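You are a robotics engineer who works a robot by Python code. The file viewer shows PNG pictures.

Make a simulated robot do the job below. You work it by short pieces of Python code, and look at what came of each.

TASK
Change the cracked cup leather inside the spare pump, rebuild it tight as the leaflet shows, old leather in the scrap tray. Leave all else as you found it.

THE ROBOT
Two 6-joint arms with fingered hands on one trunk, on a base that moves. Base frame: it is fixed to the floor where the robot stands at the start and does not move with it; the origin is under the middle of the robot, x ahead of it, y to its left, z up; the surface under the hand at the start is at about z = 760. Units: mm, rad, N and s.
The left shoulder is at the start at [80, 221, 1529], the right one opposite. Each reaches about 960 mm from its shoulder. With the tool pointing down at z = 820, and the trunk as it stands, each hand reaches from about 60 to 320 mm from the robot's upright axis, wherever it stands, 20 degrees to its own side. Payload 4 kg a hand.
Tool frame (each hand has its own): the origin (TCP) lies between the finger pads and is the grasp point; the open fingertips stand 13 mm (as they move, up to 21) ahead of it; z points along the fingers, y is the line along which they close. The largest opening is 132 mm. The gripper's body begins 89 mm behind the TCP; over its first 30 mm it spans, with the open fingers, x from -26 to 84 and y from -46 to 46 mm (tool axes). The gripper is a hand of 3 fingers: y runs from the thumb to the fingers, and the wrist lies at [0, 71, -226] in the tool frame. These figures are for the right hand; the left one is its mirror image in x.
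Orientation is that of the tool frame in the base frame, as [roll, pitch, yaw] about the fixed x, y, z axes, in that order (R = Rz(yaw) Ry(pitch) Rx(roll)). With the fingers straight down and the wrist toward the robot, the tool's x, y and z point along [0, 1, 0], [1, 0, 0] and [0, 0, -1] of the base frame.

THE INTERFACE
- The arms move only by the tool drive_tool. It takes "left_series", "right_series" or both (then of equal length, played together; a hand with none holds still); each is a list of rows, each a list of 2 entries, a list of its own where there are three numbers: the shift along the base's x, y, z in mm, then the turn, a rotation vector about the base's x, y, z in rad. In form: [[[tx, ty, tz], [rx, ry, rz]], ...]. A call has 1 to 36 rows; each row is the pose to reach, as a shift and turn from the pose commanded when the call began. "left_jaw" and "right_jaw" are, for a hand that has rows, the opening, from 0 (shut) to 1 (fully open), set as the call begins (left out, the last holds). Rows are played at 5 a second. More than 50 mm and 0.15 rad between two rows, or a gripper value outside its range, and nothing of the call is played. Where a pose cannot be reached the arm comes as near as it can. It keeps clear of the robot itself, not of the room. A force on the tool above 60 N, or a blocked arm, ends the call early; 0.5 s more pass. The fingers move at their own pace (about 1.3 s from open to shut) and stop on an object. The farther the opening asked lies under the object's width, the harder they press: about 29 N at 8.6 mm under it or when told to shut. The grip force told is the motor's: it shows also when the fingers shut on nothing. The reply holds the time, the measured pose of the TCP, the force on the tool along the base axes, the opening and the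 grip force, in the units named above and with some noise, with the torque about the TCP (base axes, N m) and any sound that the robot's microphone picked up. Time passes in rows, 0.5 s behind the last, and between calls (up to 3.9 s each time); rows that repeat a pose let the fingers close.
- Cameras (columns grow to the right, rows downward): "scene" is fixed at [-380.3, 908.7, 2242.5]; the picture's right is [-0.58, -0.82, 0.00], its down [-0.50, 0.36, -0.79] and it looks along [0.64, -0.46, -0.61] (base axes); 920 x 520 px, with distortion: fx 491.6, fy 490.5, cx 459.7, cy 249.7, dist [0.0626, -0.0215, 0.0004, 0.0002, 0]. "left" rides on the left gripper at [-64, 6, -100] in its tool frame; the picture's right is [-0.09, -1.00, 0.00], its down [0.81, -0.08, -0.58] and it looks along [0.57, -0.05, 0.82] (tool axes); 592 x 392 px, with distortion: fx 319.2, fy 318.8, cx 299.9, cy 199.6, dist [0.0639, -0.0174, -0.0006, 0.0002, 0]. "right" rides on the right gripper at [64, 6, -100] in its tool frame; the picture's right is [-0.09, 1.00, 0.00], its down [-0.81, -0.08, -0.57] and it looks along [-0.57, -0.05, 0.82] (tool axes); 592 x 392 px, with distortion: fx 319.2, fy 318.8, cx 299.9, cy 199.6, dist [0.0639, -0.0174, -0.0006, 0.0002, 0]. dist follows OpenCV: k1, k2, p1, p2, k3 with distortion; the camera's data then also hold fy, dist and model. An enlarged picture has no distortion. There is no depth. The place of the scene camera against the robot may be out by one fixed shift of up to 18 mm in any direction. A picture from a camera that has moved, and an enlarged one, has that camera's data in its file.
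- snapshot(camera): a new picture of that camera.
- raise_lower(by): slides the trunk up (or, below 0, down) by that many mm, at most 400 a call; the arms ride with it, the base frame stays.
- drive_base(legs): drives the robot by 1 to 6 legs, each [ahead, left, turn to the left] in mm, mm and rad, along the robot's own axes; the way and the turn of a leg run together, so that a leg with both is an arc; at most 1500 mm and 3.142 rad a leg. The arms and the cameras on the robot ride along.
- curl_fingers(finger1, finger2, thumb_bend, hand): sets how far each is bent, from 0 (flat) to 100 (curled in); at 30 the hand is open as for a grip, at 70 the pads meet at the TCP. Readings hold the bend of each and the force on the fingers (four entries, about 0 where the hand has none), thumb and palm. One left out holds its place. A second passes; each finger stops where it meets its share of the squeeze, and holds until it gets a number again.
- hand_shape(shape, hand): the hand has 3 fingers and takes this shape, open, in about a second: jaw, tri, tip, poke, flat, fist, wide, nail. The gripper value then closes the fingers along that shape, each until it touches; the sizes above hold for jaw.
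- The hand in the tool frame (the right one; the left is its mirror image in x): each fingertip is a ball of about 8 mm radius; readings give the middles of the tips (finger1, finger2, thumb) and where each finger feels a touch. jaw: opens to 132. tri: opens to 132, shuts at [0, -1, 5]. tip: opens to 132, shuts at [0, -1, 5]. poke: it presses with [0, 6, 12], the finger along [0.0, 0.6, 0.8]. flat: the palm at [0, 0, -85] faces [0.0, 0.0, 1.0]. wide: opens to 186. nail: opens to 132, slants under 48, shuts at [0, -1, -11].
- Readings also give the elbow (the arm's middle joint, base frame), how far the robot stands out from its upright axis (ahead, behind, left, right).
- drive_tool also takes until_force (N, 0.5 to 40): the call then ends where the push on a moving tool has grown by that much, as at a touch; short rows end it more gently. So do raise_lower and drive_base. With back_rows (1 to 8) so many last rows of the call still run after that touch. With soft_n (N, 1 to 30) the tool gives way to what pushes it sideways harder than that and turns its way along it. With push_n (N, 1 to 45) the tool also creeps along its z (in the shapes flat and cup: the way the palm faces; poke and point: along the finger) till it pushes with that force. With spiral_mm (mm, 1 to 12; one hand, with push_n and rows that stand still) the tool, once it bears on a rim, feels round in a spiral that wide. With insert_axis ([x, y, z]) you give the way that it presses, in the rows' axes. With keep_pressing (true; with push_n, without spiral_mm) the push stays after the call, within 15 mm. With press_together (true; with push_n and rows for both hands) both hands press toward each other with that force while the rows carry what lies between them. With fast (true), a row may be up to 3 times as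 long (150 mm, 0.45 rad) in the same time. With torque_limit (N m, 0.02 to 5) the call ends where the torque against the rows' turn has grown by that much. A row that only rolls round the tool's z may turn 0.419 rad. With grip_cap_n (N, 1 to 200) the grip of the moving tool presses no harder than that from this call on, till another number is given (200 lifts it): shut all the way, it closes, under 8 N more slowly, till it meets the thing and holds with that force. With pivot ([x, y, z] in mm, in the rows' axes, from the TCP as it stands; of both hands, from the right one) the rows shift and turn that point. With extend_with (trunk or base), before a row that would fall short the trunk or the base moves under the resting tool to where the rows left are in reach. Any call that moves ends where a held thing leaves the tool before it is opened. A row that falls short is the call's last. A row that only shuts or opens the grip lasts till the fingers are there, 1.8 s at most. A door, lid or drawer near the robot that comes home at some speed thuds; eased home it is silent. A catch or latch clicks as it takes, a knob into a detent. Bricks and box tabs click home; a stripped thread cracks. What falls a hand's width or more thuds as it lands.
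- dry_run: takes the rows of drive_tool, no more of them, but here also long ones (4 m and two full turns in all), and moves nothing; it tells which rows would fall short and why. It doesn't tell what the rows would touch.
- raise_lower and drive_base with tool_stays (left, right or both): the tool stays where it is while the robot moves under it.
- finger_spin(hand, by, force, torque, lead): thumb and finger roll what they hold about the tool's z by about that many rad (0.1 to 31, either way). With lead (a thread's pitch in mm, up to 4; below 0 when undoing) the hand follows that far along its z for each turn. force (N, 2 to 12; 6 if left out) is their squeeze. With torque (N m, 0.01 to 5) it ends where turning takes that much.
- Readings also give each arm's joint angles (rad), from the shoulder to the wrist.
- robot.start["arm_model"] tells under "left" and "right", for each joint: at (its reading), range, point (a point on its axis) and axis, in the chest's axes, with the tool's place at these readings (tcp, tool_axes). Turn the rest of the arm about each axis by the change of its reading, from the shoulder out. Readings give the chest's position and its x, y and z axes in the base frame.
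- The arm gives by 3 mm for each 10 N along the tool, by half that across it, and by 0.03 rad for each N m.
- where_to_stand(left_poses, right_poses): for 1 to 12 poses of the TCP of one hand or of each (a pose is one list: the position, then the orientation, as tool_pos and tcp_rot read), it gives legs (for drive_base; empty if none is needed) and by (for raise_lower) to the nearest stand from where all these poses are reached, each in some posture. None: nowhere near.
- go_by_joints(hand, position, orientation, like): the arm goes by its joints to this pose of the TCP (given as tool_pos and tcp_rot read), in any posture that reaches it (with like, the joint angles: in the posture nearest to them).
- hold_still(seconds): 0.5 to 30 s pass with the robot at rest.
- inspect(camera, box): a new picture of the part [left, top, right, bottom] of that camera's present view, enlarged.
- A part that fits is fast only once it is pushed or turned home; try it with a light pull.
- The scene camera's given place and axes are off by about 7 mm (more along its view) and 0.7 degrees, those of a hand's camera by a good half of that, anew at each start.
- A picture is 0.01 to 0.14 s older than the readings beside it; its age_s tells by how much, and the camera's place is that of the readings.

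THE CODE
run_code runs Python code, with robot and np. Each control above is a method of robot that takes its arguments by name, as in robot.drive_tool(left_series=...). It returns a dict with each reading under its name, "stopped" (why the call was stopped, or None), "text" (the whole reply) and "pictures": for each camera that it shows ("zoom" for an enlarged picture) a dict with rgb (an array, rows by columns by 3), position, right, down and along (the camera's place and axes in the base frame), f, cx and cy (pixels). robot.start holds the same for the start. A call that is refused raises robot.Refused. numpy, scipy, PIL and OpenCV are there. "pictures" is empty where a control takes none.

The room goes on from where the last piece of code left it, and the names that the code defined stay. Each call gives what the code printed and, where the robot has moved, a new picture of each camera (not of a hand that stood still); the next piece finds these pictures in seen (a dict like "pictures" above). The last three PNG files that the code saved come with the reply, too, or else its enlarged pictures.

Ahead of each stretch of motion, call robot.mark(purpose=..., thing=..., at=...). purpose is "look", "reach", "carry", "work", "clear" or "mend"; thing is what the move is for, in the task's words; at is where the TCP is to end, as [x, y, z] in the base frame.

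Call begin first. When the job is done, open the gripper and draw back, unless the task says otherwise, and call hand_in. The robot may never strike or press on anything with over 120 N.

Request:
begin()

```text
The code runs in /workdir/runs/start0.
t: 0.0
left_tool_pos: [442.4, 594.4, 933.3]
left_tcp_rot: [-3.14, 0.0, 1.57]
left_contact_force: [-1.0, -0.2, -0.7]
left_torque: [-0.04, -0.02, 0.01]
left_grip_width: 131.6
left_gripper_force: 0.0
left_shape: jaw
left_bend: [30.0, 30.0, 30.0]
left_finger forces: [0.0, 0.0, 0.1, 0.0, 0.0, 0.0]
left_fingertips: [[-12.4, 73.3, 4.9], [11.6, 74.5, 5.6], [0.1, -75.2, 3.5]]
left_joint angles: [0.712, 0.56, 0.0, 0.915, -0.478, -1.991, -0.794]
left_elbow: [257.2, 370.8, 1232.1]
right_tool_pos: [560.2, 13.9, 932.8]
right_tcp_rot: [-3.139, 0.003, 1.57]
right_contact_force: [-0.4, -0.2, 0.0]
right_torque: [-0.01, -0.02, 0.02]
right_grip_width: 131.9
right_gripper_force: 0.1
right_shape: jaw
right_bend: [30.0, 30.0, 30.0]
right_finger forces: [0.0, 0.1, 0.0, 0.0, 0.0, 0.0]
right_fingertips: [[11.2, 73.8, 4.6], [-12.2, 74.2, 5.6], [-0.1, -76.0, 4.5]]
right_joint angles: [-0.401, 0.686, 0.0, 0.695, 0.283, -2.019, 0.44]
right_elbow: [325.2, -115.3, 1264.4]
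trunk travel left (down, up): [-781.0, 59.0]
robot x, y, heading: [3.4, -1.0, 0.0]
stands out: [696.0, 290.0, 650.0, 312.0]
chest position: [5.4, 2.5, 1527.8]
chest axes: [[1.0, 0.0, -0.003], [0.0, 1.0, -0.0017], [0.003, 0.0017, 1.0]]
at 0 s; pictures: scene, right, left
```

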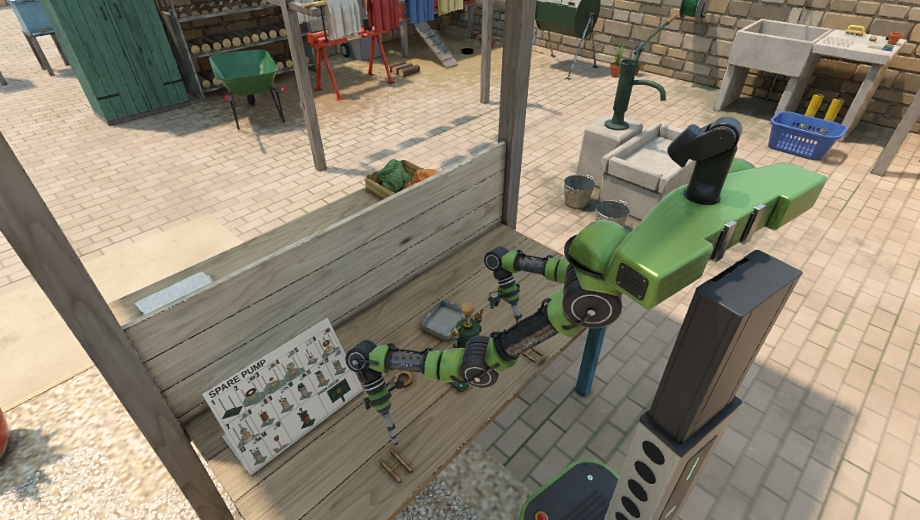

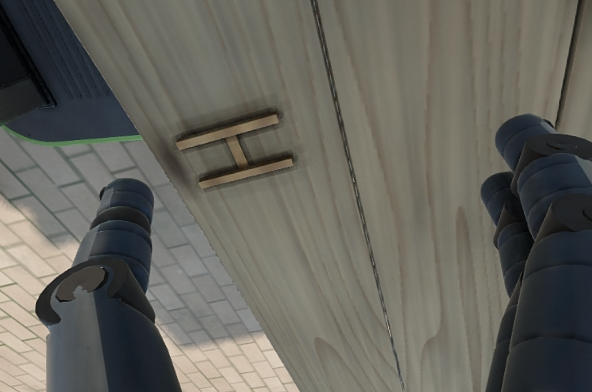

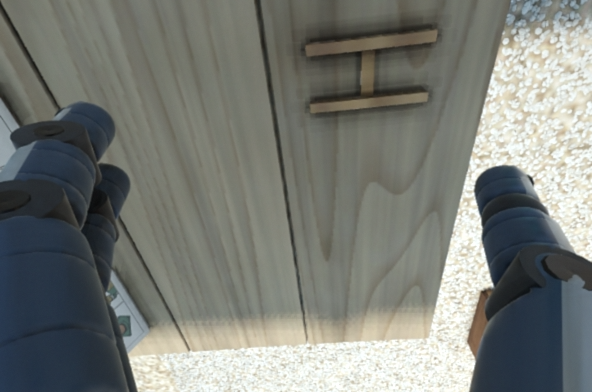

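```python
from PIL import Image
import numpy as np
def save(p,name):
    Image.fromarray(np.asarray(p['rgb']).astype(np.uint8)).save(name)
def zoom(cam,box,name):
    r=robot.inspect(camera=cam,box=box)
    p=r['pictures']['zoom']; save(p,name); return p
z1=zoom('scene',[195,310,375,480],'z1.png')
z2=zoom('scene',[370,280,560,410],'z2.png')
print(z1['rgb'].shape, {k:v for k,v in z1.items() if k!='rgb'})
print(robot.start['arm_model'])
print(robot.start.keys())
```

```text
(518, 920, 3) {'position': array([-380.3,  908.7, 2242.5]), 'right': array([-0.5791, -0.8152,  0.    ]), 'down': array([-0.4999,  0.3552, -0.7899]), 'along': array([ 0.6439, -0.4575, -0.6132]), 'f': 1513.3, 'cx': 989.3, 'cy': -183.0, 'age_s': 0.033}
{'left': {'at': [0.71244, 0.56008, 0.0, 0.91438, -0.47752, -1.99194, -0.7936], 'range': [[-1.8675, 1.8675], [-1.15192, 2.16421], [0.0, 0.0], [0.03491, 2.56563], [-2.86234, 2.86234], [-2.00713, 2.00713], [-3.00197, 3.00197]], 'point': [[75.1, 218.1, 104.3], [75.4, 218.3, 0.7], [120.9, 257.5, -94.4], [251.4, 370.0, -296.0], [331.2, 438.9, -344.0], [506.4, 590.3, -365.6], [461.7, 590.4, -419.5]], 'axis': [[-0.003, -0.0017, 1.0], [0.6537, -0.7567, 0.0007], [0.0, 0.0, 0.0], [0.6537, -0.7567, 0.0007], [-0.7535, -0.6508, 0.093], [0.5485, -0.7003, -0.457], [0.6389, -0.0016, 0.7693]], 'slides': [False, False, False, False, False, False, False], 'tcp': [436.9, 590.8, -591.6], 'tool_axes': [[-0.0001, 1.0, 0.0022], [1.0, 0.0001, 0.0051], [0.0051, 0.0022, -1.0]]}, 'right': {'at': [-0.4023, 0.68574, 0.0, 0.69412, 0.28274, -2.01952, 0.44052], 'range': [[-1.8675, 1.8675], [-1.15192, 2.16421], [0.0, 0.0], [0.03491, 2.56563], [-2.86234, 2.86234], [-2.00713, 2.00713], [-3.00197, 3.00197]], 'point': [[75.1, -223.5, 103.6], [75.4, -223.4, 0.0], [141.2, -195.3, -86.8], [321.8, -118.5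, -265.3], [414.2, -79.1, -323.0], [624.4, 10.4, -366.3], [579.7, 10.5, -420.1]], 'axis': [[0.003, 0.0017, -1.0], [0.3915, -0.9202, -0.0004], [0.0, 0.0, 0.0], [0.3915, -0.9202, -0.0004], [0.904, 0.3847, -0.1863], [0.3281, -0.9039, -0.2745], [-0.6391, 0.0016, -0.7691]], 'slides': [False, False, False, False, False, False, False], 'tcp': [554.8, 10.8, -592.2], 'tool_axes': [[0.0, 1.0, 0.0021], [1.0, 0.0, 0.0048], [0.0048, 0.0021, -1.0]]}}
dict_keys(['stopped', 'text', 't', 'left_tool_pos', 'left_tcp_rot', 'left_contact_force', 'left_torque', 'left_grip_width', 'left_gripper_force', 'left_shape', 'left_bend', 'left_finger forces', 'left_fingertips', 'left_joint angles', 'left_elbow', 'right_tool_pos', 'right_tcp_rot', 'right_contact_force', 'right_torque', 'right_grip_width', 'right_gripper_force', 'right_shape', 'right_bend', 'right_finger forces', 'right_fingertips', 'right_joint angles', 'right_elbow', 'trunk travel left (down, up)', 'robot x, y, heading', 'stands out', 'chest position', 'chest axes', 'pictures', 'arm_model'])
at 0 s; pictures: z1.png, z2.png
```

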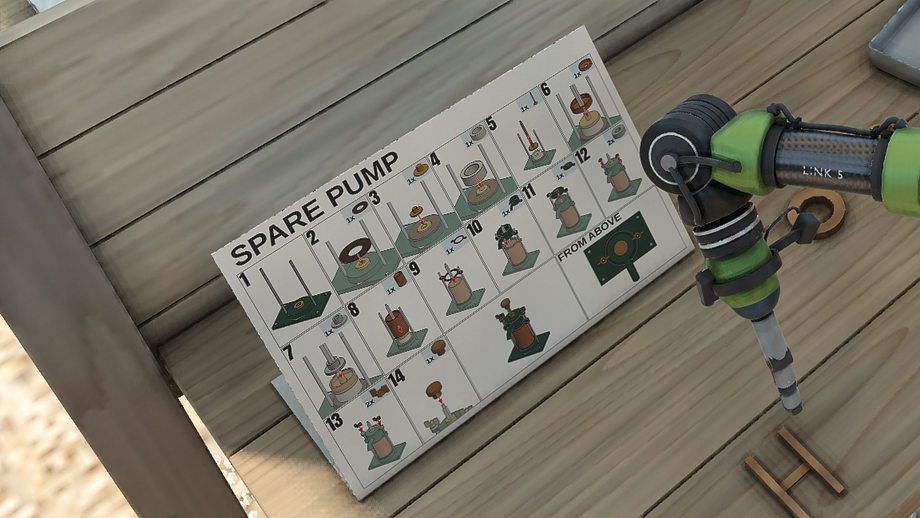

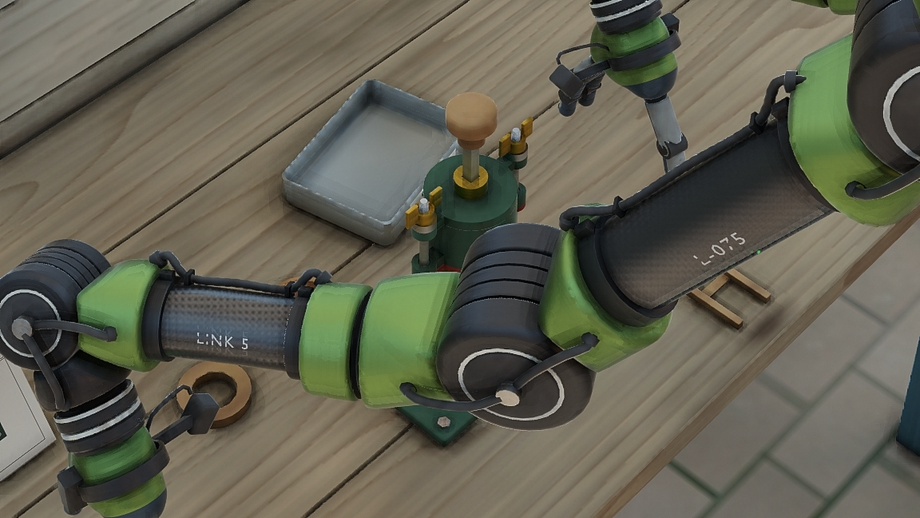

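```python
z1=zoom('scene',[200,355,290,425],'z1.png')
z2=zoom('scene',[270,325,360,400],'z2.png')
z3=zoom('scene',[220,400,310,475],'z3.png')
print(z1['rgb'].shape,z1['f'])
```

```text
(518, 920, 3) 3657.7
at 0 s; pictures: z1.png, z2.png, z3.png
```

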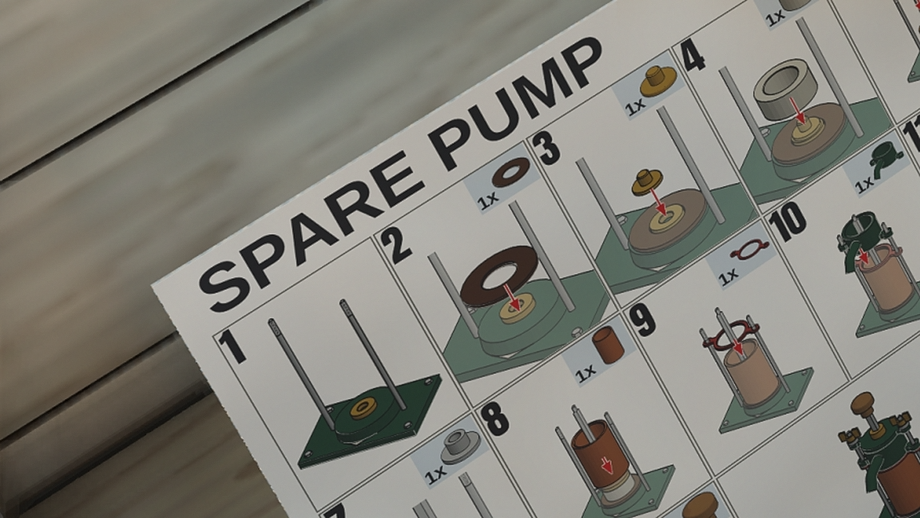

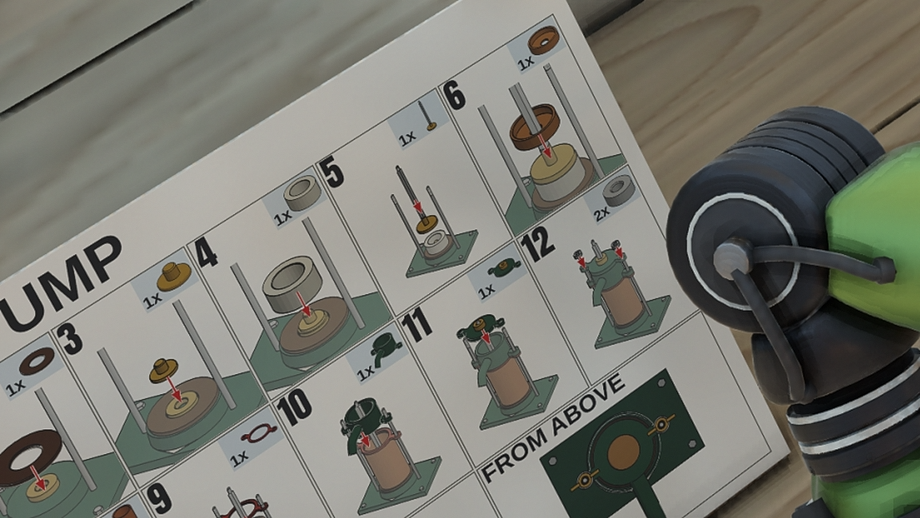

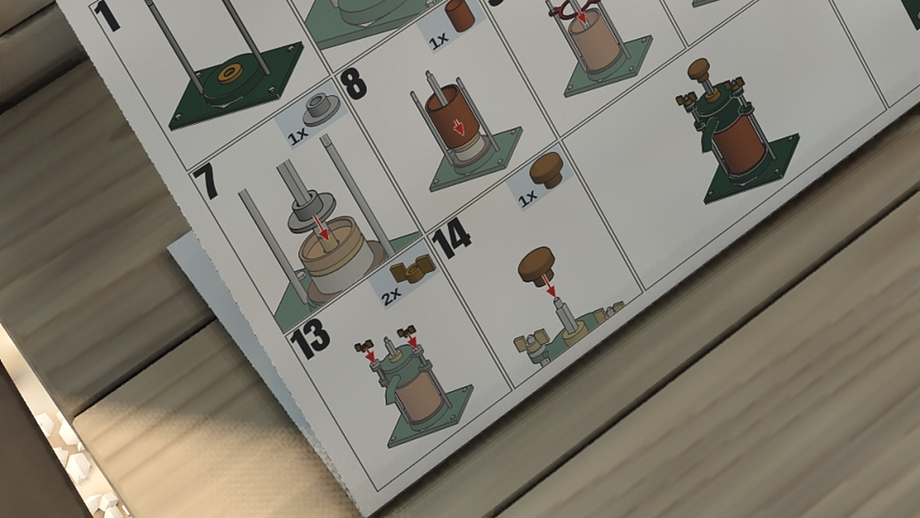

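```python
z1=zoom('scene',[295,325,355,365],'z1.png')
z2=zoom('scene',[280,360,360,410],'z2.png')
z3=zoom('scene',[225,385,300,435],'z3.png')
```

```text
at 0 s; pictures: z1.png, z2.png, z3.png
```

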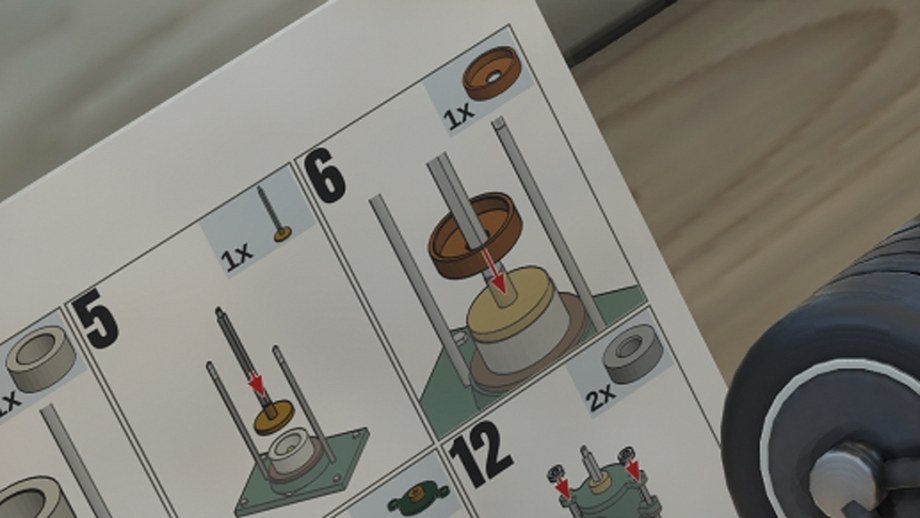

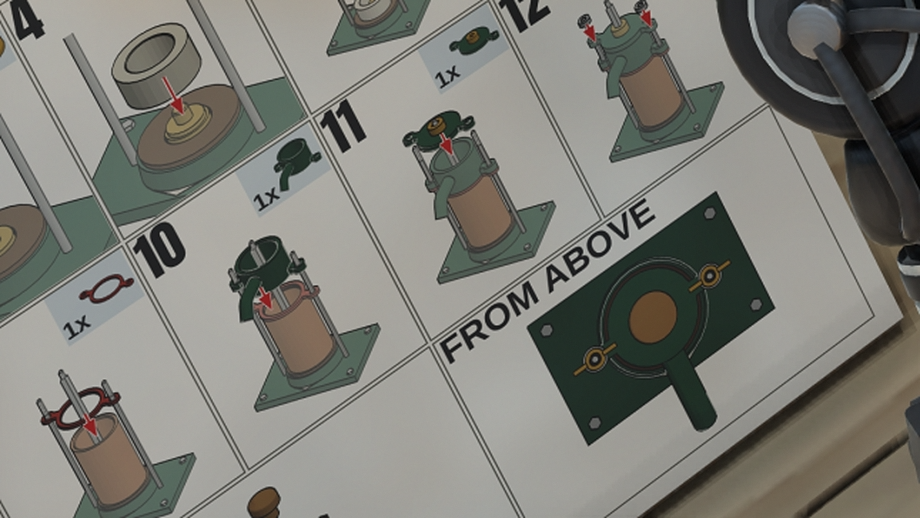

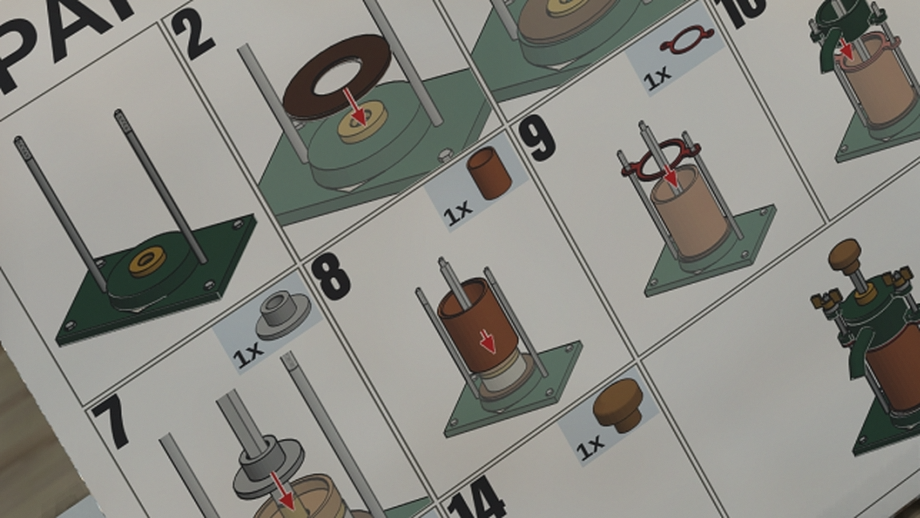

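```python
z1=zoom('scene',[430,290,510,345],'z1.png')
z2=zoom('scene',[380,340,490,405],'z2.png')
z3=zoom('scene',[300,200,600,520],'z3.png')
```

```text
at 0 s; pictures: z1.png, z2.png, z3.png
```

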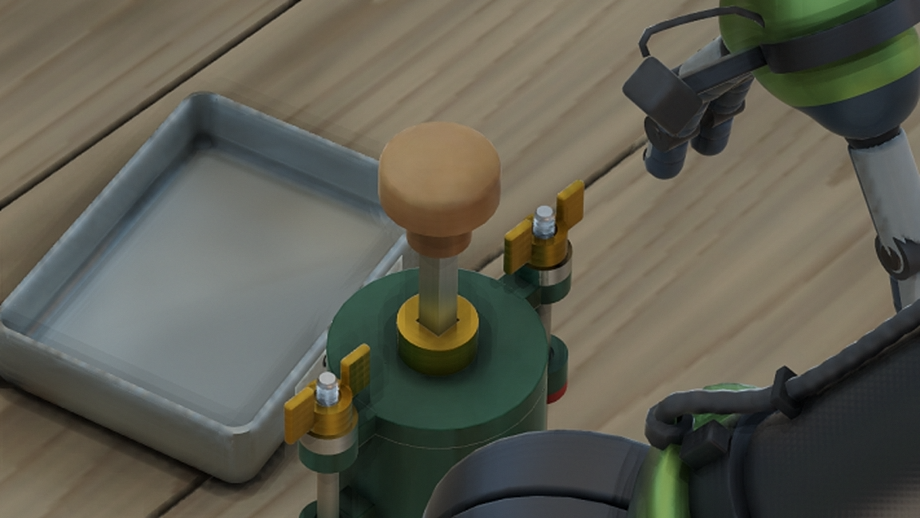

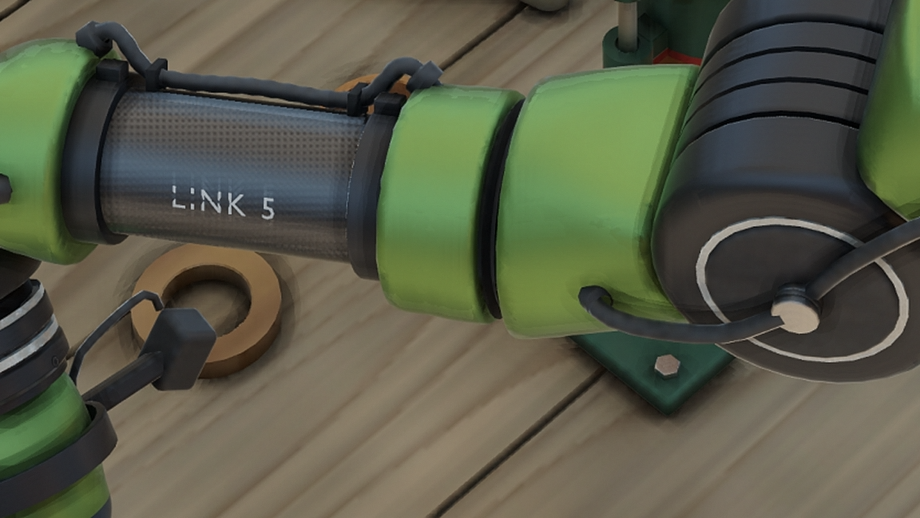

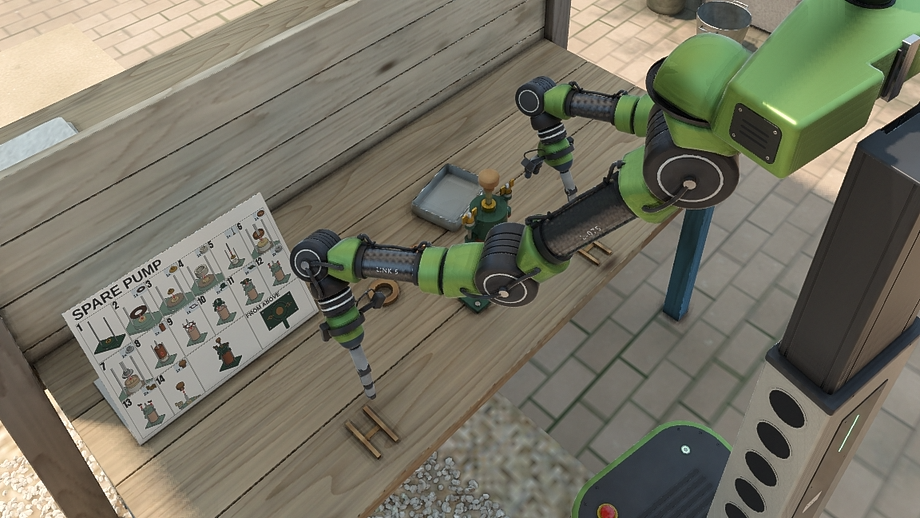

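```python
import cv2, json
from scipy.spatial.transform import Rotation as Rot
np.set_printoptions(precision=1,suppress=True,linewidth=160)
def ray(p,u,v):
    if 'dist' in p and p['dist'] is not None:
        K=np.array([[p['f'],0,p['cx']],[0,p.get('fy',p['f']),p['cy']],[0,0,1.]])
        x,y=cv2.undistortPoints(np.array([[[u,v]]],float),K,np.array(p['dist'],float))[0,0]
    else:
        x,y=(u-p['cx'])/p['f'],(v-p['cy'])/p['f']
    d=np.array(p['right'])*x+np.array(p['down'])*y+np.array(p['along'])
    return np.array(p['position'],float),d/np.linalg.norm(d)
def onz(p,u,v,z):
    o,d=ray(p,u,v); return o+d*(z-o[2])/d[2]
def proj(p,X):
    X=np.atleast_2d(np.array(X,float))-np.array(p['position'])
    c=np.stack([X@np.array(p['right']),X@np.array(p['down']),X@np.array(p['along'])],1)
    if 'dist' in p and p['dist'] is not None:
        K=np.array([[p['f'],0,p['cx']],[0,p.get('fy',p['f']),p['cy']],[0,0,1.]])
        return cv2.projectPoints(c,np.zeros(3),np.zeros(3),K,np.array(p['dist'],float))[0][:,0,:]
    return np.stack([c[:,0]/c[:,2]*p['f']+p['cx'],c[:,1]/c[:,2]*p['f']+p['cy']],1)
def tri(obs):
    A=np.zeros((3,3));b=np.zeros(3);rs=[]
    for p,u,v in obs:
        o,d=ray(p,u,v);M=np.eye(3)-np.outer(d,d);A+=M;b+=M@o;rs.append((o,M))
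    X=np.linalg.solve(A,b)
    return X,[round(float(np.linalg.norm(M@(X-o))),2) for o,M in rs]
P0=robot.start['pictures']
print({k:v for k,v in P0['right'].items() if k!='rgb'})
for n,(u,v) in dict(tray_far=(200,95),tray_l=(2,320),tray_near=(240,432)).items(): print(n,onz(z1,u,v,785))
print('ring',onz(z2,207,297,775),'bolt',onz(z2,667,366,770),'corner',onz(z2,668,408,768),'leather',onz(z2,375,95,775))
for n,(u,v) in dict(HL=(372,432),HR=(594,253),edge1=(385,505),edge2=(680,215),leafR=(318,340),leafL=(141,444),back=(545,40),back2=(300,215)).items(): print(n,onz(z3,u,v,760))
print('H right cam',[onz(P0['right'],u,v,768) for u,v in [(177,145),(278,119),(200,184),(293,162)]])
print('H left cam',[onz(P0['left'],u,v,768) for u,v in [(305,50),(437,36),(310,107),(428,97)]])
print('edge', [onz(P0['right'],u,v,760) for u,v in [(55,0),(298,391)]],[onz(P0['left'],u,v,760) for u,v in [(508,0),(430,336),(130,355)]])
for z in (950,1000,1050): print(z,'knob',onz(z1,440,160,z),'nutL',onz(z1,328,380,z),'nutR',onz(z1,544,212,z))
```

```text
{'position': array([ 565.8,   77.1, 1033.5]), 'right': array([ 1. , -0.1, -0. ]), 'down': array([-0.1, -0.8,  0.6]), 'along': array([-0.1, -0.6, -0.8]), 'f': 319.2, 'cx': 299.9, 'cy': 199.6, 'fy': 318.8, 'dist': array([ 0.1, -0. , -0. ,  0. ,  0. ]), 'model': 'radial', 'age_s': 0.02}
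tray_far [906.8  84.8 785. ]
tray_l [840.3 231.8 785. ]
tray_near [728.1 184.4 785. ]
ring [662.1 419.3 775. ] bolt [513.3 268.6 770. ] corner [496.  280.4 768. ] leather [718.1 294.  775. ]
HL [395.  602.3 760. ]
HR [477.2 -42.9 760. ]
edge1 [262.2 651.1 760. ]
edge2 [ 444.  -297.4  760. ]
leafR [639.9 594.5 760. ]
leafL [628.5 972.1 760. ]
back [1224.2 -505.2  760. ]
back2 [988.6 469.2 760. ]
H right cam [array([443.8, -38.8, 768. ]), array([537.4, -22.5, 768. ]), array([452.8, -81.3, 768. ]), array([545.8, -65.2, 768. ])]
H left cam [array([440.2, 577.3, 768. ]), array([345.2, 560.1, 768. ]), array([431.6, 619.8, 768. ]), array([336.9, 603.4, 768. ])]
edge [array([391.4,  73.2, 760. ]), array([ 506.5, -523.5,  760. ])] [array([300.8, 535.6, 760. ]), array([220.7, 943.1, 760. ]), array([ 660.6, 1031.7,  760. ])]
950 knob [675.3 121.3 950. ] nutL [604.9 224.8 950. ] nutR [628.4 105.1 950. ]
1000 knob [ 634.4  151.7 1000. ] nutL [ 566.8  251.2 1000. ] nutR [ 589.4  136.2 1000. ]
1050 knob [ 593.6  182.2 1050. ] nutL [ 528.7  277.7 1050. ] nutR [ 550.4  167.3 1050. ]
at 0 s; pictures: none, as the robot has not moved
```

```python
AM=robot.start['arm_model']
def rodr(a,t):
    K=np.array([[0,-a[2],a[1]],[a[2],0,-a[0]],[-a[1],a[0],0]]);return np.eye(3)+np.sin(t)*K+(1-np.cos(t))*K@K
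IDX=[0,1,3,4,5,6]
MOD={}
for h in AM:
    m=AM[h]; ax=np.array(m['axis'],float); 
    MOD[h]=dict(at=np.array(m['at']),pt=np.array(m['point']),ax=np.array([a/(np.linalg.norm(a)+1e-12) for a in ax]),rng=np.array(m['range']),tcp=np.array(m['tcp']),R=np.array(m['tool_axes']).T)
def fk(h,q,full=False):
    m=MOD[h];R=np.eye(3);t=np.zeros(3);ps=[];axs=[]
    for i in IDX:
        ps.append(R@m['pt'][i]+t);axs.append(R@m['ax'][i])
        Ri=rodr(m['ax'][i],q[i]-m['at'][i]);ti=m['pt'][i]-Ri@m['pt'][i]
        t=R@ti+t;R=R@Ri
    if full: return R@m['tcp']+t,R@m['R'],np.array(ps),np.array(axs)
    return R@m['tcp']+t,R@m['R']
def ik_num(h,p,R,q0,it=60):
    q=np.array(q0,float).copy()
    for k in range(it):
        pc,Rc,ps,axs=fk(h,q,True)
        e=np.r_[p-pc,200*Rot.from_matrix(R@Rc.T).as_rotvec()]
        if np.linalg.norm(e)<0.05: return q,True
        J=np.vstack([np.cross(axs,pc-ps).T,200*axs.T])
        dq=np.linalg.solve(J.T@J+4*np.eye(6),J.T@e)
        s=min(1,0.5/np.abs(dq).max()); q[IDX]+=dq*s
    return q,False
def margin(h,q):
    r=MOD[h]['rng'];return np.minimum(q-r[:,0],r[:,1]-q)[IDX]
def wrap(a): return (a+np.pi)%(2*np.pi)-np.pi
def ik_all(h,p,R):
    # p,R in chest frame; both wrist branches
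    out=[]
    w=p+R@np.array([0,71,-226.]); sh=MOD[h]['pt'][1]
    a=np.arctan2(w[1]-sh[1],w[0]-sh[0]); 
    q=MOD[h]['at'].copy(); q[0]=a if h=='left' else -a
    for q5,q6,q7 in [(0,-1,0),(0,-1,2.5),(0,-1,-2.5),(1.5,-1,0),(-1.5,-1,0)]:
        q[4:]=[q5,q6,q7]
        s,ok=ik_num(h,p,R,q)
        if ok and wrap(s[3])>0:
            s=wrap(s); s2=s.copy(); s2[4]=wrap(s[4]+np.pi); s2[5]=-s[5]; s2[6]=wrap(s[6]+np.pi)
            return sorted([s,s2],key=lambda x:x[5])
    return []
def Rt(az,tilt,roll=0.):
    # fingers point toward azimuth az (deg), tilted 'tilt' deg from straight down; roll 0: tool x points up/forward side
    az,tilt,roll=np.radians([az,tilt,roll])
    d=np.array([np.cos(az),np.sin(az),0]);z=d*np.sin(tilt)-np.array([0,0,1])*np.cos(tilt)
    x=d*np.cos(tilt)+np.array([0,0,1])*np.sin(tilt);y=np.cross(z,x)
    return np.stack([x,y,z],1)@rodr(np.array([0,0,1.]),roll)
np.set_printoptions(precision=2,suppress=True,linewidth=170)
for h in MOD:
    m=MOD[h]; print(h,'upper',np.linalg.norm(m['pt'][3]-m['pt'][1]),'fore',np.linalg.norm(m['pt'][5]-m['pt'][3]))
print(Rt(90,0))
ch=np.array([5.4,2.5,1527.8])
for dz in (0,-150):
  for h in ('right','left'):
    print(h,dz,'down, z=1060')
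    for az in range(-180,180,30):
        s=ik_all(h,np.array([578,193,1060.])-ch-[0,0,dz],Rt(az,0))
        print('  ',az,[(x[IDX],round(margin(h,x).min(),2)) for x in s])
```

```text
left upper 376.8551180493639 fore 344.0948270462664
right upper 376.96294247578237 fore 344.0682635757038
[[ 0.  1.  0.]
 [ 1. -0.  0.]
 [ 0.  0. -1.]]
right 0 down, z=1060
   -180 []
   -150 [(array([-0.8 ,  0.92,  0.63, -0.68, -1.73, -1.34]), np.float64(0.28)), (array([-0.8 ,  0.92,  0.63,  2.47,  1.73,  1.8 ]), np.float64(0.28))]
   -120 [(array([-0.8 ,  0.74,  0.96, -0.67, -1.52, -1.85]), np.float64(0.49)), (array([-0.8 ,  0.74,  0.96,  2.47,  1.52,  1.3 ]), np.float64(0.39))]
   -90 [(array([-0.77,  0.63,  1.16, -0.48, -1.28, -2.35]), np.float64(0.65)), (array([-0.77,  0.63,  1.16,  2.66,  1.28,  0.79]), np.float64(0.21))]
   -60 [(array([-0.72,  0.58,  1.25, -0.13, -1.14, -2.94]), np.float64(0.06)), (array([-0.72,  0.58,  1.25,  3.01,  1.14,  0.2 ]), np.float64(-0.14))]
   -30 [(array([-0.65,  0.59,  1.23,  0.27, -1.18,  2.73]), np.float64(0.28)), (array([-0.65,  0.59,  1.23, -2.87,  1.18, -0.42]), np.float64(-0.01))]
   0 [(array([-0.6 ,  0.66,  1.1 ,  0.57, -1.36,  2.17]), np.float64(0.65)), (array([-0.6 ,  0.66,  1.1 , -2.57,  1.36, -0.97]), np.float64(0.29))]
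   30 [(array([-0.59,  0.79,  0.86,  0.7 , -1.6 ,  1.68]), np.float64(0.41)), (array([-0.59,  0.79,  0.86, -2.44,  1.6 , -1.47]), np.float64(0.41))]
   60 [(array([-0.6 ,  1.02,  0.43,  0.63, -1.76,  1.14]), np.float64(0.25)), (array([-0.6 ,  1.02,  0.43, -2.51,  1.76, -2.  ]), np.float64(0.25))]
   90 []
   120 []
   150 []
left 0 down, z=1060
   -180 [(array([ 0.09,  0.36,  1.6 ,  0.75, -1.92,  1.77]), np.float64(0.09)), (array([ 0.09,  0.36,  1.6 , -2.39,  1.92, -1.37]), np.float64(0.09))]
   -150 [(array([ 0.07,  0.27,  1.73,  0.62, -1.64,  2.18]), np.float64(0.37)), (array([ 0.07,  0.27,  1.73, -2.52,  1.64, -0.96]), np.float64(0.34))]
   -120 [(array([ 0.02,  0.2 ,  1.83,  0.34, -1.41,  2.66]), np.float64(0.35)), (array([ 0.02,  0.2 ,  1.83, -2.8 ,  1.41, -0.49]), np.float64(0.06))]
   -90 [(array([-0.07,  0.18,  1.85, -0.04, -1.34, -3.08]), np.float64(-0.08)), (array([-0.07,  0.18,  1.85,  3.1 ,  1.34,  0.06]), np.float64(-0.24))]
   -60 [(array([-0.14,  0.21,  1.81, -0.41, -1.45, -2.54]), np.float64(0.46)), (array([-0.14,  0.21,  1.81,  2.73,  1.45,  0.6 ]), np.float64(0.13))]
   -30 [(array([-0.19,  0.29,  1.71, -0.66, -1.7 , -2.09]), np.float64(0.31)), (array([-0.19,  0.29,  1.71,  2.48,  1.7 ,  1.05]), np.float64(0.31))]
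   0 [(array([-0.2 ,  0.38,  1.57, -0.76, -1.98, -1.68]), np.float64(0.02)), (array([-0.2 ,  0.38,  1.57,  2.39,  1.98,  1.46]), np.float64(0.02))]
   30 [(array([-0.17,  0.47,  1.43, -0.69, -2.26, -1.23]), np.float64(-0.25)), (array([-0.17,  0.47,  1.43,  2.45,  2.26,  1.91]), np.float64(-0.25))]
   60 [(array([-0.11,  0.53,  1.33, -0.42, -2.47, -0.66]), np.float64(-0.46)), (array([-0.11,  0.53,  1.33,  2.72,  2.47,  2.48]), np.float64(-0.46))]
   90 [(array([-0.05,  0.55,  1.29,  0.06, -2.54,  0.09]), np.float64(-0.54)), (array([-0.05,  0.55,  1.29, -3.08,  2.54, -3.06]), np.float64(-0.54))]
   120 [(array([ 0.01,  0.52,  1.34,  0.51, -2.43,  0.8 ]), np.float64(-0.43)), (array([ 0.01,  0.52,  1.34, -2.64,  2.43, -2.34]), np.float64(-0.43))]
   150 [(array([ 0.06,  0.45,  1.46,  0.73, -2.2 ,  1.34]), np.float64(-0.19)), (array([ 0.06,  0.45,  1.46, -2.42,  2.2 , -1.8 ]), np.float64(-0.19))]
right -150 down, z=1060
   -180 [(array([-0.77,  1.11,  0.69, -0.62, -2.23, -1.08]), np.float64(-0.22)), (array([-0.77,  1.11,  0.69,  2.52,  2.23,  2.06]), np.float64(-0.22))]
   -150 [(array([-0.8 ,  0.96,  0.98, -0.76, -2.03, -1.62]), np.float64(-0.02)), (array([-0.8 ,  0.96,  0.98,  2.38,  2.03,  1.53]), np.float64(-0.02))]
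   -120 [(array([-0.8 ,  0.84,  1.21, -0.69, -1.79, -2.07]), np.float64(0.21)), (array([-0.8 ,  0.84,  1.21,  2.45,  1.79,  1.07]), np.float64(0.21))]
   -90 [(array([-0.77,  0.76,  1.38, -0.46, -1.6 , -2.52]), np.float64(0.41)), (array([-0.77,  0.76,  1.38,  2.68,  1.6 ,  0.63]), np.float64(0.18))]
   -60 [(array([-0.71,  0.72,  1.46, -0.12, -1.49, -2.98]), np.float64(0.02)), (array([-0.71,  0.72,  1.46,  3.02,  1.49,  0.16]), np.float64(-0.16))]
   -30 [(array([-0.65,  0.72,  1.45,  0.25, -1.52,  2.82]), np.float64(0.18)), (array([-0.65,  0.72,  1.45, -2.89,  1.52, -0.32]), np.float64(-0.03))]
   0 [(array([-0.6 ,  0.78,  1.33,  0.56, -1.66,  2.36]), np.float64(0.35)), (array([-0.6 ,  0.78,  1.33, -2.58,  1.66, -0.78]), np.float64(0.28))]
   30 [(array([-0.58,  0.88,  1.14,  0.74, -1.87,  1.92]), np.float64(0.13)), (array([-0.58,  0.88,  1.14, -2.4 ,  1.87, -1.23]), np.float64(0.13))]
   60 [(array([-0.6 ,  1.01,  0.88,  0.74, -2.11,  1.44]), np.float64(-0.1)), (array([-0.6 ,  1.01,  0.88, -2.4 ,  2.11, -1.7 ]), np.float64(-0.1))]
   90 [(array([-0.63,  1.16,  0.58,  0.52, -2.27,  0.86]), np.float64(-0.26)), (array([-0.63,  1.16,  0.58, -2.62,  2.27, -2.28]), np.float64(-0.26))]
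   120 []
   150 [(array([-0.73,  1.28,  0.34, -0.27, -2.27, -0.42]), np.float64(-0.27)), (array([-0.73,  1.28,  0.34,  2.88,  2.27,  2.72]), np.float64(-0.27))]
left -150 down, z=1060
   -180 [(array([ 0.09,  0.54,  1.79,  0.89, -2.18,  2.08]), np.float64(-0.17)), (array([ 0.09,  0.54,  1.79, -2.25,  2.18, -1.07]), np.float64(-0.17))]
   -150 [(array([ 0.07,  0.46,  1.93,  0.67, -1.95,  2.42]), np.float64(0.06)), (array([ 0.07,  0.46,  1.93, -2.47,  1.95, -0.72]), np.float64(0.06))]
   -120 [(array([ 0.02,  0.41,  2.02,  0.35, -1.8 ,  2.79]), np.float64(0.21)), (array([ 0.02,  0.41,  2.02, -2.79,  1.8 , -0.35]), np.float64(0.07))]
   -90 [(array([-0.07,  0.39,  2.05, -0.04, -1.75, -3.1 ]), np.float64(-0.1)), (array([-0.07,  0.39,  2.05,  3.1 ,  1.75,  0.04]), np.float64(-0.24))]
   -60 [(array([-0.14,  0.42,  2.01, -0.42, -1.82, -2.71]), np.float64(0.18)), (array([-0.14,  0.42,  2.01,  2.72,  1.82,  0.43]), np.float64(0.14))]
   -30 [(array([-0.19,  0.48,  1.9 , -0.73, -2.  , -2.35]), np.float64(0.01)), (array([-0.19,  0.48,  1.9 ,  2.41,  2.  ,  0.8 ]), np.float64(0.01))]
   0 [(array([-0.2 ,  0.55,  1.76, -0.92, -2.23, -2.  ]), np.float64(-0.23)), (array([-0.2 ,  0.55,  1.76,  2.22,  2.23,  1.14]), np.float64(-0.23))]
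   30 [(array([-0.17,  0.63,  1.63, -0.98, -2.5 , -1.62]), np.float64(-0.5)), (array([-0.17,  0.63,  1.63,  2.16,  2.5 ,  1.52]), np.float64(-0.5))]
   60 [(array([-0.11,  0.68,  1.53, -0.78, -2.77, -1.06]), np.float64(-0.76)), (array([-0.11,  0.68,  1.53,  2.37,  2.77,  2.08]), np.float64(-0.76))]
   90 [(array([-0.05,  0.69,  1.5 ,  0.14, -2.9 ,  0.17]), np.float64(-0.89)), (array([-0.05,  0.69,  1.5 , -3.01,  2.9 , -2.97]), np.float64(-0.89))]
   120 [(array([ 0.01,  0.67,  1.55,  0.86, -2.71,  1.22]), np.float64(-0.71)), (array([ 0.01,  0.67,  1.55, -2.28,  2.71, -1.92]), np.float64(-0.71))]
   150 [(array([ 0.06,  0.61,  1.66,  0.98, -2.44,  1.71]), np.float64(-0.43)), (array([ 0.06,  0.61,  1.66, -2.16,  2.44, -1.43]), np.float64(-0.43))]
at 0 s; pictures: none, as the robot has not moved
```

```python
print('leg foot',onz(P0['scene'],584,394,0),'leg top?',onz(P0['scene'],596,335,700))
print('base front', [onz(P0['scene'],u,v,250) for u,v in [(521,515),(545,485),(585,462),(610,470)]],[onz(P0['right'],u,v,250) for u,v in [(5,127),(50,141),(135,137)]])
# fast analytic IK
def prep(h):
    m=MOD[h]; q=m['at'].copy()
    q0=np.zeros(7); p,R,ps,axs=fk(h,q0,True); m['z_p'],m['z_R'],m['z_ps'],m['z_ax']=p,R,ps,axs
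    print(h,'zero pose',p,'\n',R,'\n',ps,'\n',axs)
    m['wr']=R.T@(ps[4]-p); print('wrist in tool',m['wr'])
for h in MOD: prep(h)
```

```text
leg foot [ 558.53 -575.44    0.  ] leg top? [ 438.8  -368.44  700.  ]
base front [array([212.15, 197.9 , 250.  ]), array([243.16,  42.26, 250.  ]), array([ 217.8 , -162.42,  250.  ]), array([ 135.32, -221.52,  250.  ])] [array([-200.01, -183.05,  250.  ]), array([-112.44, -227.89,  250.  ]), array([ 105.73, -234.05,  250.  ])]
left zero pose [ 168.99  219.87 -934.23] 
 [[-0.    0.76  0.64]
 [ 1.   -0.    0.  ]
 [ 0.    0.64 -0.76]] 
 [[  75.1   218.1   104.3 ]
 [  75.42  218.3     0.7 ]
 [ 114.51  218.88 -374.12]
 [  76.83  219.07 -483.66]
 [  77.48  219.51 -716.22]
 [  77.7   219.59 -786.25]] 
 [[-0. -0.  1.]
 [ 0. -1. -0.]
 [ 0. -1. -0.]
 [-0. -0.  1.]
 [ 0. -1. -0.]
 [-0. -0.  1.]]
wrist in tool [   0.02   70.67 -225.63]
right zero pose [ 169.08 -221.81 -934.96] 
 [[ 0.    0.76  0.65]
 [ 1.   -0.    0.  ]
 [ 0.    0.65 -0.76]] 
 [[  75.1  -223.5   103.6 ]
 [  75.37 -223.39   -0.  ]
 [ 114.48 -222.79 -374.93]
 [  76.84 -222.55 -484.49]
 [  77.57 -222.1  -717.01]
 [  77.78 -221.99 -786.96]] 
 [[ 0.  0. -1.]
 [-0. -1. -0.]
 [-0. -1. -0.]
 [ 0.  0. -1.]
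 [-0. -1. -0.]
 [ 0.  0. -1.]]
wrist in tool [   0.08   70.69 -225.56]
at 0 s; pictures: none, as the robot has not moved
```

```python
WR=np.array([0,70.7,-225.6])
def Rz(a): return np.array([[np.cos(a),-np.sin(a),0],[np.sin(a),np.cos(a),0],[0,0,1]])
def Ry(a): return np.array([[np.cos(a),0,np.sin(a)],[0,1,0],[-np.sin(a),0,np.cos(a)]])
def ika(h,p,R):
    m=MOD[h]; sg=1 if h=='left' else -1
    w=p+R@WR-m['z_ps'][1]; a=np.arctan2(w[1],w[0]); r=np.hypot(w[0],w[1]); d=np.hypot(r,w[2])
    L1,L2=376.9,344.1; o1=np.arctan2(39.1,374.9); o2=np.arctan2(-37.0,342.1)
    c=(d*d-L1*L1-L2*L2)/(2*L1*L2)
    if abs(c)>1: return []
    e=np.arccos(c); b=np.arctan2(r,-w[2])-np.arctan2(L2*np.sin(e),L1+L2*np.cos(e))
    q2=b-o1; q4=e+o1-o2
    M=(Rz(a)@Ry(-q2-q4)).T@R@m['z_R'].T   # = Rz(s q5) Ry(-q6) Rz(s q7)
    out=[]
    for br in (1,-1):
        be=br*np.arccos(np.clip(M[2,2],-1,1)); al=np.arctan2(br*M[1,2],br*M[0,2]); ga=np.arctan2(br*M[2,1],-br*M[2,0])
        out.append(np.array([sg*a,q2,0,q4,sg*al,-be,sg*ga]))
    return out
def tochest(p,R,st):
    x,y,hd,z=st; Q=Rz(hd); return Q.T@(np.array(p,float)-[x,y,z]),Q.T@R
def solve(h,p,R,st):
    return ika(h,*tochest(p,R,st))
def mg(h,p,R,st,br=0):
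    s=solve(h,p,R,st)
    if not s: return -1
    mm=margin(h,s[br]); mm[2]=min(mm[2],s[br][3]-0.45)
    return mm.min()
ST0=(5.4,2.5,0,1527.8)
print(solve('right',[578,193,1060],Rt(0,0),ST0),solve('left',[442,594,933],Rt(90,0),ST0))
PA=np.array([578,193.])
res=[]
for hd in (0,11,20,30,40):
  for dist in (400,450,500,550):
    for lat in (-150,-75,0,75,150):
      for z in (1580,1528,1450,1350):
        H=np.radians(hd); b=PA-Rz(H)[:2,:2]@np.array([dist,lat]); st=(b[0],b[1],H,z)
        m1=min(mg('right',[578,193,zz],Rt(98,85),st) for zz in (860,1000,1140))
        m2=min(mg('right',[578,193,zz],Rt(hd+10,0),st) for zz in (980,1120))
        m3=min(mg('left',[578,193,zz],Rt(hd+170,0),st) for zz in (980,1120))
        res.append((round(m1,2),round(m2,2),round(m3,2),hd,dist,lat,z,b.round()))
res.sort(key=lambda r:-min(r[:3]))
for r in res[:25]: print(*r)
print()
for r in [r for r in res if r[3]==11][:10]: print(*r)
```

```text
[array([-0.6 ,  0.66,  0.  ,  1.1 ,  0.58, -1.36,  2.17]), array([-0.6 ,  0.66,  0.  ,  1.1 , -2.57,  1.36, -0.97])] [array([ 0.71,  0.57,  0.  ,  0.89, -0.48, -1.98, -0.79]), array([0.71, 0.57, 0.  , 0.89, 2.67, 1.98, 2.35])]
0.24 0.07 0.07 40 400 0 1528 [272. -64.]
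0.18 -0.02 -0.02 40 550 0 1450 [ 157. -161.]
-0.03 0.07 0.07 30 400 0 1528 [232.  -7.]
-0.0 -0.04 0.18 40 400 -75 1528 [223.  -7.]
0.2 0.18 -0.05 40 400 75 1528 [ 320. -122.]
0.09 -0.05 -0.06 30 500 0 1450 [145. -57.]
0.27 -0.05 -0.06 40 500 0 1450 [ 195. -128.]
-0.08 -0.08 -0.08 20 450 0 1450 [155.  39.]
0.08 -0.08 -0.08 30 450 0 1450 [188. -32.]
0.26 -0.08 -0.08 40 450 0 1450 [233. -96.]
-0.08 -0.1 -0.1 20 400 0 1450 [202.  56.]
0.08 -0.1 -0.1 30 400 0 1450 [232.  -7.]
0.26 -0.1 -0.1 40 400 0 1450 [272. -64.]
-0.12 0.18 -0.05 30 400 75 1528 [269. -72.]
0.1 -0.12 0.09 40 550 -75 1450 [ 108. -103.]
0.13 0.09 -0.12 40 550 75 1450 [ 205. -218.]
-0.08 -0.16 -0.16 20 550 0 1350 [61.  5.]
-0.08 -0.16 0.05 30 500 -75 1450 [107.   8.]
0.21 0.05 -0.16 30 500 75 1450 [ 182. -122.]
0.09 -0.16 -0.16 30 550 0 1350 [102. -82.]
0.08 -0.16 0.05 40 500 -75 1450 [147. -71.]
0.43 0.05 -0.16 40 500 75 1450 [ 243. -186.]
0.27 -0.16 -0.16 40 550 0 1350 [ 157. -161.]
-0.11 -0.18 0.02 30 450 -75 1450 [151.  33.]
0.01 0.28 -0.18 40 400 150 1528 [ 368. -179.]

-0.12 0.03 -0.19 11 450 75 1450 [151.  34.]
-0.03 0.01 -0.21 11 400 75 1450 [200.  43.]
-0.21 -0.08 -0.08 11 450 0 1450 [136. 107.]
-0.22 -0.1 -0.1 11 400 0 1450 [185. 117.]
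-0.23 -0.21 -0.21 11 500 0 1350 [87. 98.]
-0.23 -0.16 -0.16 11 550 0 1350 [38. 88.]
-0.22 -0.25 -0.25 11 450 0 1350 [136. 107.]
-0.09 -0.06 -0.25 11 550 75 1350 [52. 14.]
-0.22 -0.28 -0.28 11 400 0 1350 [185. 117.]
-0.07 -0.11 -0.3 11 500 75 1350 [101.  24.]
at 0 s; pictures: none, as the robot has not moved
```

```python
def show(h,p,R,st):
    s=solve(h,p,R,st)
    return '  '.join(str(x[IDX])+' m%.2f'%mg(h,p,R,st,i) for i,x in enumerate(s))
for st in [ST0,(100,60,np.radians(11),1528),(120,0,np.radians(22),1528)]:
    print('stand',st)
    for z in (880,1140):
        for t in (70,88):
            print(' R flip',z,t,show('right',[578,193,z],Rt(101,t,180),st))
            print(' L flip',z,t,show('left',[578,193,z],Rt(-79,t,180),st))
    for z in (830,1070):
        for az in (-49,-19,11,41):
            print(' L 30 flip',z,az,show('left',[578,193,z],Rt(az,30,180),st))
    for z in (830,1070):
        for az in (-19,11):
            print(' L 70 up',z,az,show('left',[578,193,z],Rt(az,70,180),st))
```

```text
stand (5.4, 2.5, 0, 1527.8)
 R flip 880 70 
 L flip 880 70 
 R flip 880 88 
 L flip 880 88 
 R flip 1140 70 [-0.39  0.34  1.42  0.96 -0.78 -2.79] m0.21  [-0.39  0.34  1.42 -2.18  0.78  0.35] m0.68
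 L flip 1140 70 [ 0.35  0.51  1.16  1.28 -2.46  0.06] m-0.45  [ 0.35  0.51  1.16 -1.87  2.46 -3.08] m-0.45
 R flip 1140 88 [-0.36  0.34  1.22  1.54 -0.7   3.14] m-0.13  [-0.36  0.34  1.22 -1.6   0.7  -0.  ] m0.77
 L flip 1140 88 [ 0.38  0.55  0.89  1.38 -2.44 -0.21] m-0.43  [ 0.38  0.55  0.89 -1.77  2.44  2.93] m-0.43
 L 30 flip 830 -49 [ 0.21  0.44  0.69  0.7  -1.63  0.16] m0.24  [ 0.21  0.44  0.69 -2.44  1.63 -2.98] m0.02
 L 30 flip 830 -19 [ 0.18  0.18  1.07  0.88 -1.35  0.61] m0.62  [ 0.18  0.18  1.07 -2.26  1.35 -2.53] m0.47
 L 30 flip 830 11 [ 0.05  0.04  1.25  0.86 -0.88  1.09] m0.80  [ 0.05  0.04  1.25 -2.28  0.88 -2.06] m0.58
 L 30 flip 830 41 [-0.13  0.03  1.26  0.31 -0.47  2.01] m0.81  [-0.13  0.03  1.26 -2.83  0.47 -1.14] m0.03
 L 30 flip 1070 -49 [ 0.21  0.31  1.6   0.92 -2.19  0.76] m-0.19  [ 0.21  0.31  1.6  -2.22  2.19 -2.38] m-0.19
 L 30 flip 1070 -19 [ 0.18  0.14  1.84  0.89 -1.82  1.17] m0.19  [ 0.18  0.14  1.84 -2.26  1.82 -1.97] m0.19
 L 30 flip 1070 11 [ 0.05  0.02  1.98  0.63 -1.42  1.61] m0.58  [ 0.05  0.02  1.98 -2.51  1.42 -1.53] m0.35
 L 30 flip 1070 41 [-0.13  0.01  2.    0.15 -1.17  2.23] m0.57  [-0.13  0.01  2.   -2.99  1.17 -0.92] m-0.13
 L 70 up 830 -19 [ 0.33  0.21  0.61  1.5  -1.26 -0.49] m0.16  [ 0.33  0.21  0.61 -1.64  1.26  2.65] m0.16
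 L 70 up 830 11 [ 0.   -0.01  0.89  2.15 -0.64 -0.61] m0.44  [ 0.   -0.01  0.89 -0.99  0.64  2.54] m0.44
 L 70 up 1070 -19 [ 0.33 -0.12  1.79  1.29 -1.42  0.37] m0.59  [ 0.33 -0.12  1.79 -1.85  1.42 -2.77] m0.23
 L 70 up 1070 11 [ 0.   -0.29  1.93  1.   -0.64  0.75] m0.63  [ 0.   -0.29  1.93 -2.14  0.64 -2.39] m0.61
stand (100, 60, np.float64(0.19198621771937624), 1528)
 R flip 880 70 [-0.14  0.09  0.96  1.79 -0.69  2.41] m0.51  [-0.14  0.09  0.96 -1.35  0.69 -0.73] m0.51
 L flip 880 70 
 R flip 880 88 
 L flip 880 88 
 R flip 1140 70 [-0.14 -0.07  1.94  0.92 -0.89 -2.71] m0.29  [-0.14 -0.07  1.94 -2.22  0.89  0.43] m0.63
 L flip 1140 70 [ 0.07  0.3   1.48  1.41 -2.39  0.26] m-0.38  [ 0.07  0.3   1.48 -1.73  2.39 -2.88] m-0.38
 R flip 1140 88 [-0.11 -0.09  1.76  1.43 -0.77 -3.  ] m0.00  [-0.11 -0.09  1.76 -1.71  0.77  0.14] m0.81
 L flip 1140 88 [ 0.09  0.3   1.27  1.54 -2.37  0.01] m-0.36  [ 0.09  0.3   1.27 -1.6   2.37 -3.14] m-0.36
 L 30 flip 830 -49 [-0.11  0.2   1.04  0.76 -1.64  0.33] m0.37  [-0.11  0.2   1.04 -2.38  1.64 -2.81] m0.19
 L 30 flip 830 -19 [-0.17  0.01  1.28  0.89 -1.25  0.75] m0.75  [-0.17  0.01  1.28 -2.25  1.25 -2.4 ] m0.61
 L 30 flip 830 11 [-0.34 -0.09  1.39  0.78 -0.75  1.28] m0.94  [-0.34 -0.09  1.39 -2.36  0.75 -1.86] m0.50
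 L 30 flip 830 41 [-0.55 -0.06  1.37 -0.06 -0.45  2.49] m0.51  [-0.55 -0.06  1.37  3.08  0.45 -0.65] m-0.22
 L 30 flip 1070 -49 [-0.11  0.16  1.82  0.95 -2.13  0.91] m-0.12  [-0.11  0.16  1.82 -2.19  2.13 -2.23] m-0.12
 L 30 flip 1070 -19 [-0.17 -0.01  2.02  0.84 -1.73  1.29] m0.28  [-0.17 -0.01  2.02 -2.3   1.73 -1.85] m0.28
 L 30 flip 1070 11 [-0.34 -0.1   2.12  0.52 -1.33  1.77] m0.45  [-0.34 -0.1   2.12 -2.62  1.33 -1.37] m0.24
 L 30 flip 1070 41 [-0.55 -0.08  2.09 -0.03 -1.17  2.45] m0.47  [-0.55 -0.08  2.09  3.11  1.17 -0.7 ] m-0.25
 L 70 up 830 -19 [-0.04 -0.02  0.91  1.59 -1.13 -0.41] m0.46  [-0.04 -0.02  0.91 -1.55  1.13  2.73] m0.27
 L 70 up 830 11 [-0.48 -0.13  1.01  2.59 -0.47 -0.91] m0.27  [-0.48 -0.13  1.01 -0.55  0.47  2.23] m0.56
 L 70 up 1070 -19 [-0.04 -0.3   1.94  1.27 -1.25  0.4 ] m0.62  [-0.04 -0.3   1.94 -1.88  1.25 -2.74] m0.26
 L 70 up 1070 11 [-0.48 -0.4   2.02  0.67 -0.4   1.11] m0.55  [-0.48 -0.4   2.02 -2.47  0.4  -2.03] m0.39
stand (120, 0, np.float64(0.3839724354387525), 1528)
 R flip 880 70 [-0.12 -0.02  1.1   1.9  -0.54  2.38] m0.62  [-0.12 -0.02  1.1  -1.24  0.54 -0.76] m0.65
 L flip 880 70 
 R flip 880 88 [-0.07  0.19  0.54  2.38 -0.97  2.03] m0.09  [-0.07  0.19  0.54 -0.76  0.97 -1.12] m0.09
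 L flip 880 88 
 R flip 1140 70 [-0.12 -0.17  2.04  0.78 -0.77 -2.57] m0.43  [-0.12 -0.17  2.04 -2.36  0.77  0.57] m0.50
 L flip 1140 70 [-0.03  0.42  1.3   1.34 -2.47  0.14] m-0.46  [-0.03  0.42  1.3  -1.8   2.47 -3.  ] m-0.46
 R flip 1140 88 [-0.07 -0.19  1.86  1.39 -0.61 -2.96] m0.04  [-0.07 -0.19  1.86 -1.75  0.61  0.18] m0.71
 L flip 1140 88 [-0.01  0.44  1.07  1.46 -2.45 -0.11] m-0.45  [-0.01  0.44  1.07 -1.69  2.45  3.04] m-0.45
 L 30 flip 830 -49 [-0.18  0.32  0.88  0.71 -1.68  0.21] m0.33  [-0.18  0.32  0.88 -2.43  1.68 -2.93] m0.07
 L 30 flip 830 -19 [-0.21  0.1   1.18  0.88 -1.35  0.64] m0.65  [-0.21  0.1   1.18 -2.27  1.35 -2.5 ] m0.50
 L 30 flip 830 11 [-0.35 -0.03  1.33  0.85 -0.87  1.12] m0.88  [-0.35 -0.03  1.33 -2.29  0.87 -2.03] m0.57
 L 30 flip 830 41 [-0.55 -0.04  1.34  0.25 -0.47  2.09] m0.89  [-0.55 -0.04  1.34 -2.89  0.47 -1.05] m-0.03
 L 30 flip 1070 -49 [-0.18  0.24  1.71  0.94 -2.21  0.8 ] m-0.20  [-0.18  0.24  1.71 -2.2   2.21 -2.34] m-0.20
 L 30 flip 1070 -19 [-0.21  0.07  1.93  0.89 -1.82  1.19] m0.18  [-0.21  0.07  1.93 -2.26  1.82 -1.95] m0.18
 L 30 flip 1070 11 [-0.35 -0.05  2.06  0.62 -1.42  1.63] m0.50  [-0.35 -0.05  2.06 -2.52  1.42 -1.51] m0.34
 L 30 flip 1070 41 [-0.55 -0.06  2.07  0.12 -1.17  2.27] m0.50  [-0.55 -0.06  2.07 -3.02  1.17 -0.88] m-0.16
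 L 70 up 830 -19 [-0.06  0.09  0.76  1.49 -1.26 -0.45] m0.31  [-0.06  0.09  0.76 -1.66  1.26  2.7 ] m0.31
 L 70 up 830 11 [-0.42 -0.09  0.97  2.19 -0.61 -0.63] m0.52  [-0.42 -0.09  0.97 -0.95  0.61  2.51] m0.49
 L 70 up 1070 -19 [-0.06 -0.2   1.86  1.29 -1.42  0.37] m0.59  [-0.06 -0.2   1.86 -1.85  1.42 -2.78] m0.23
 L 70 up 1070 11 [-0.42 -0.36  1.99  0.99 -0.59  0.76] m0.58  [-0.42 -0.36  1.99 -2.16  0.59 -2.38] m0.58
at 0 s; pictures: none, as the robot has not moved
```

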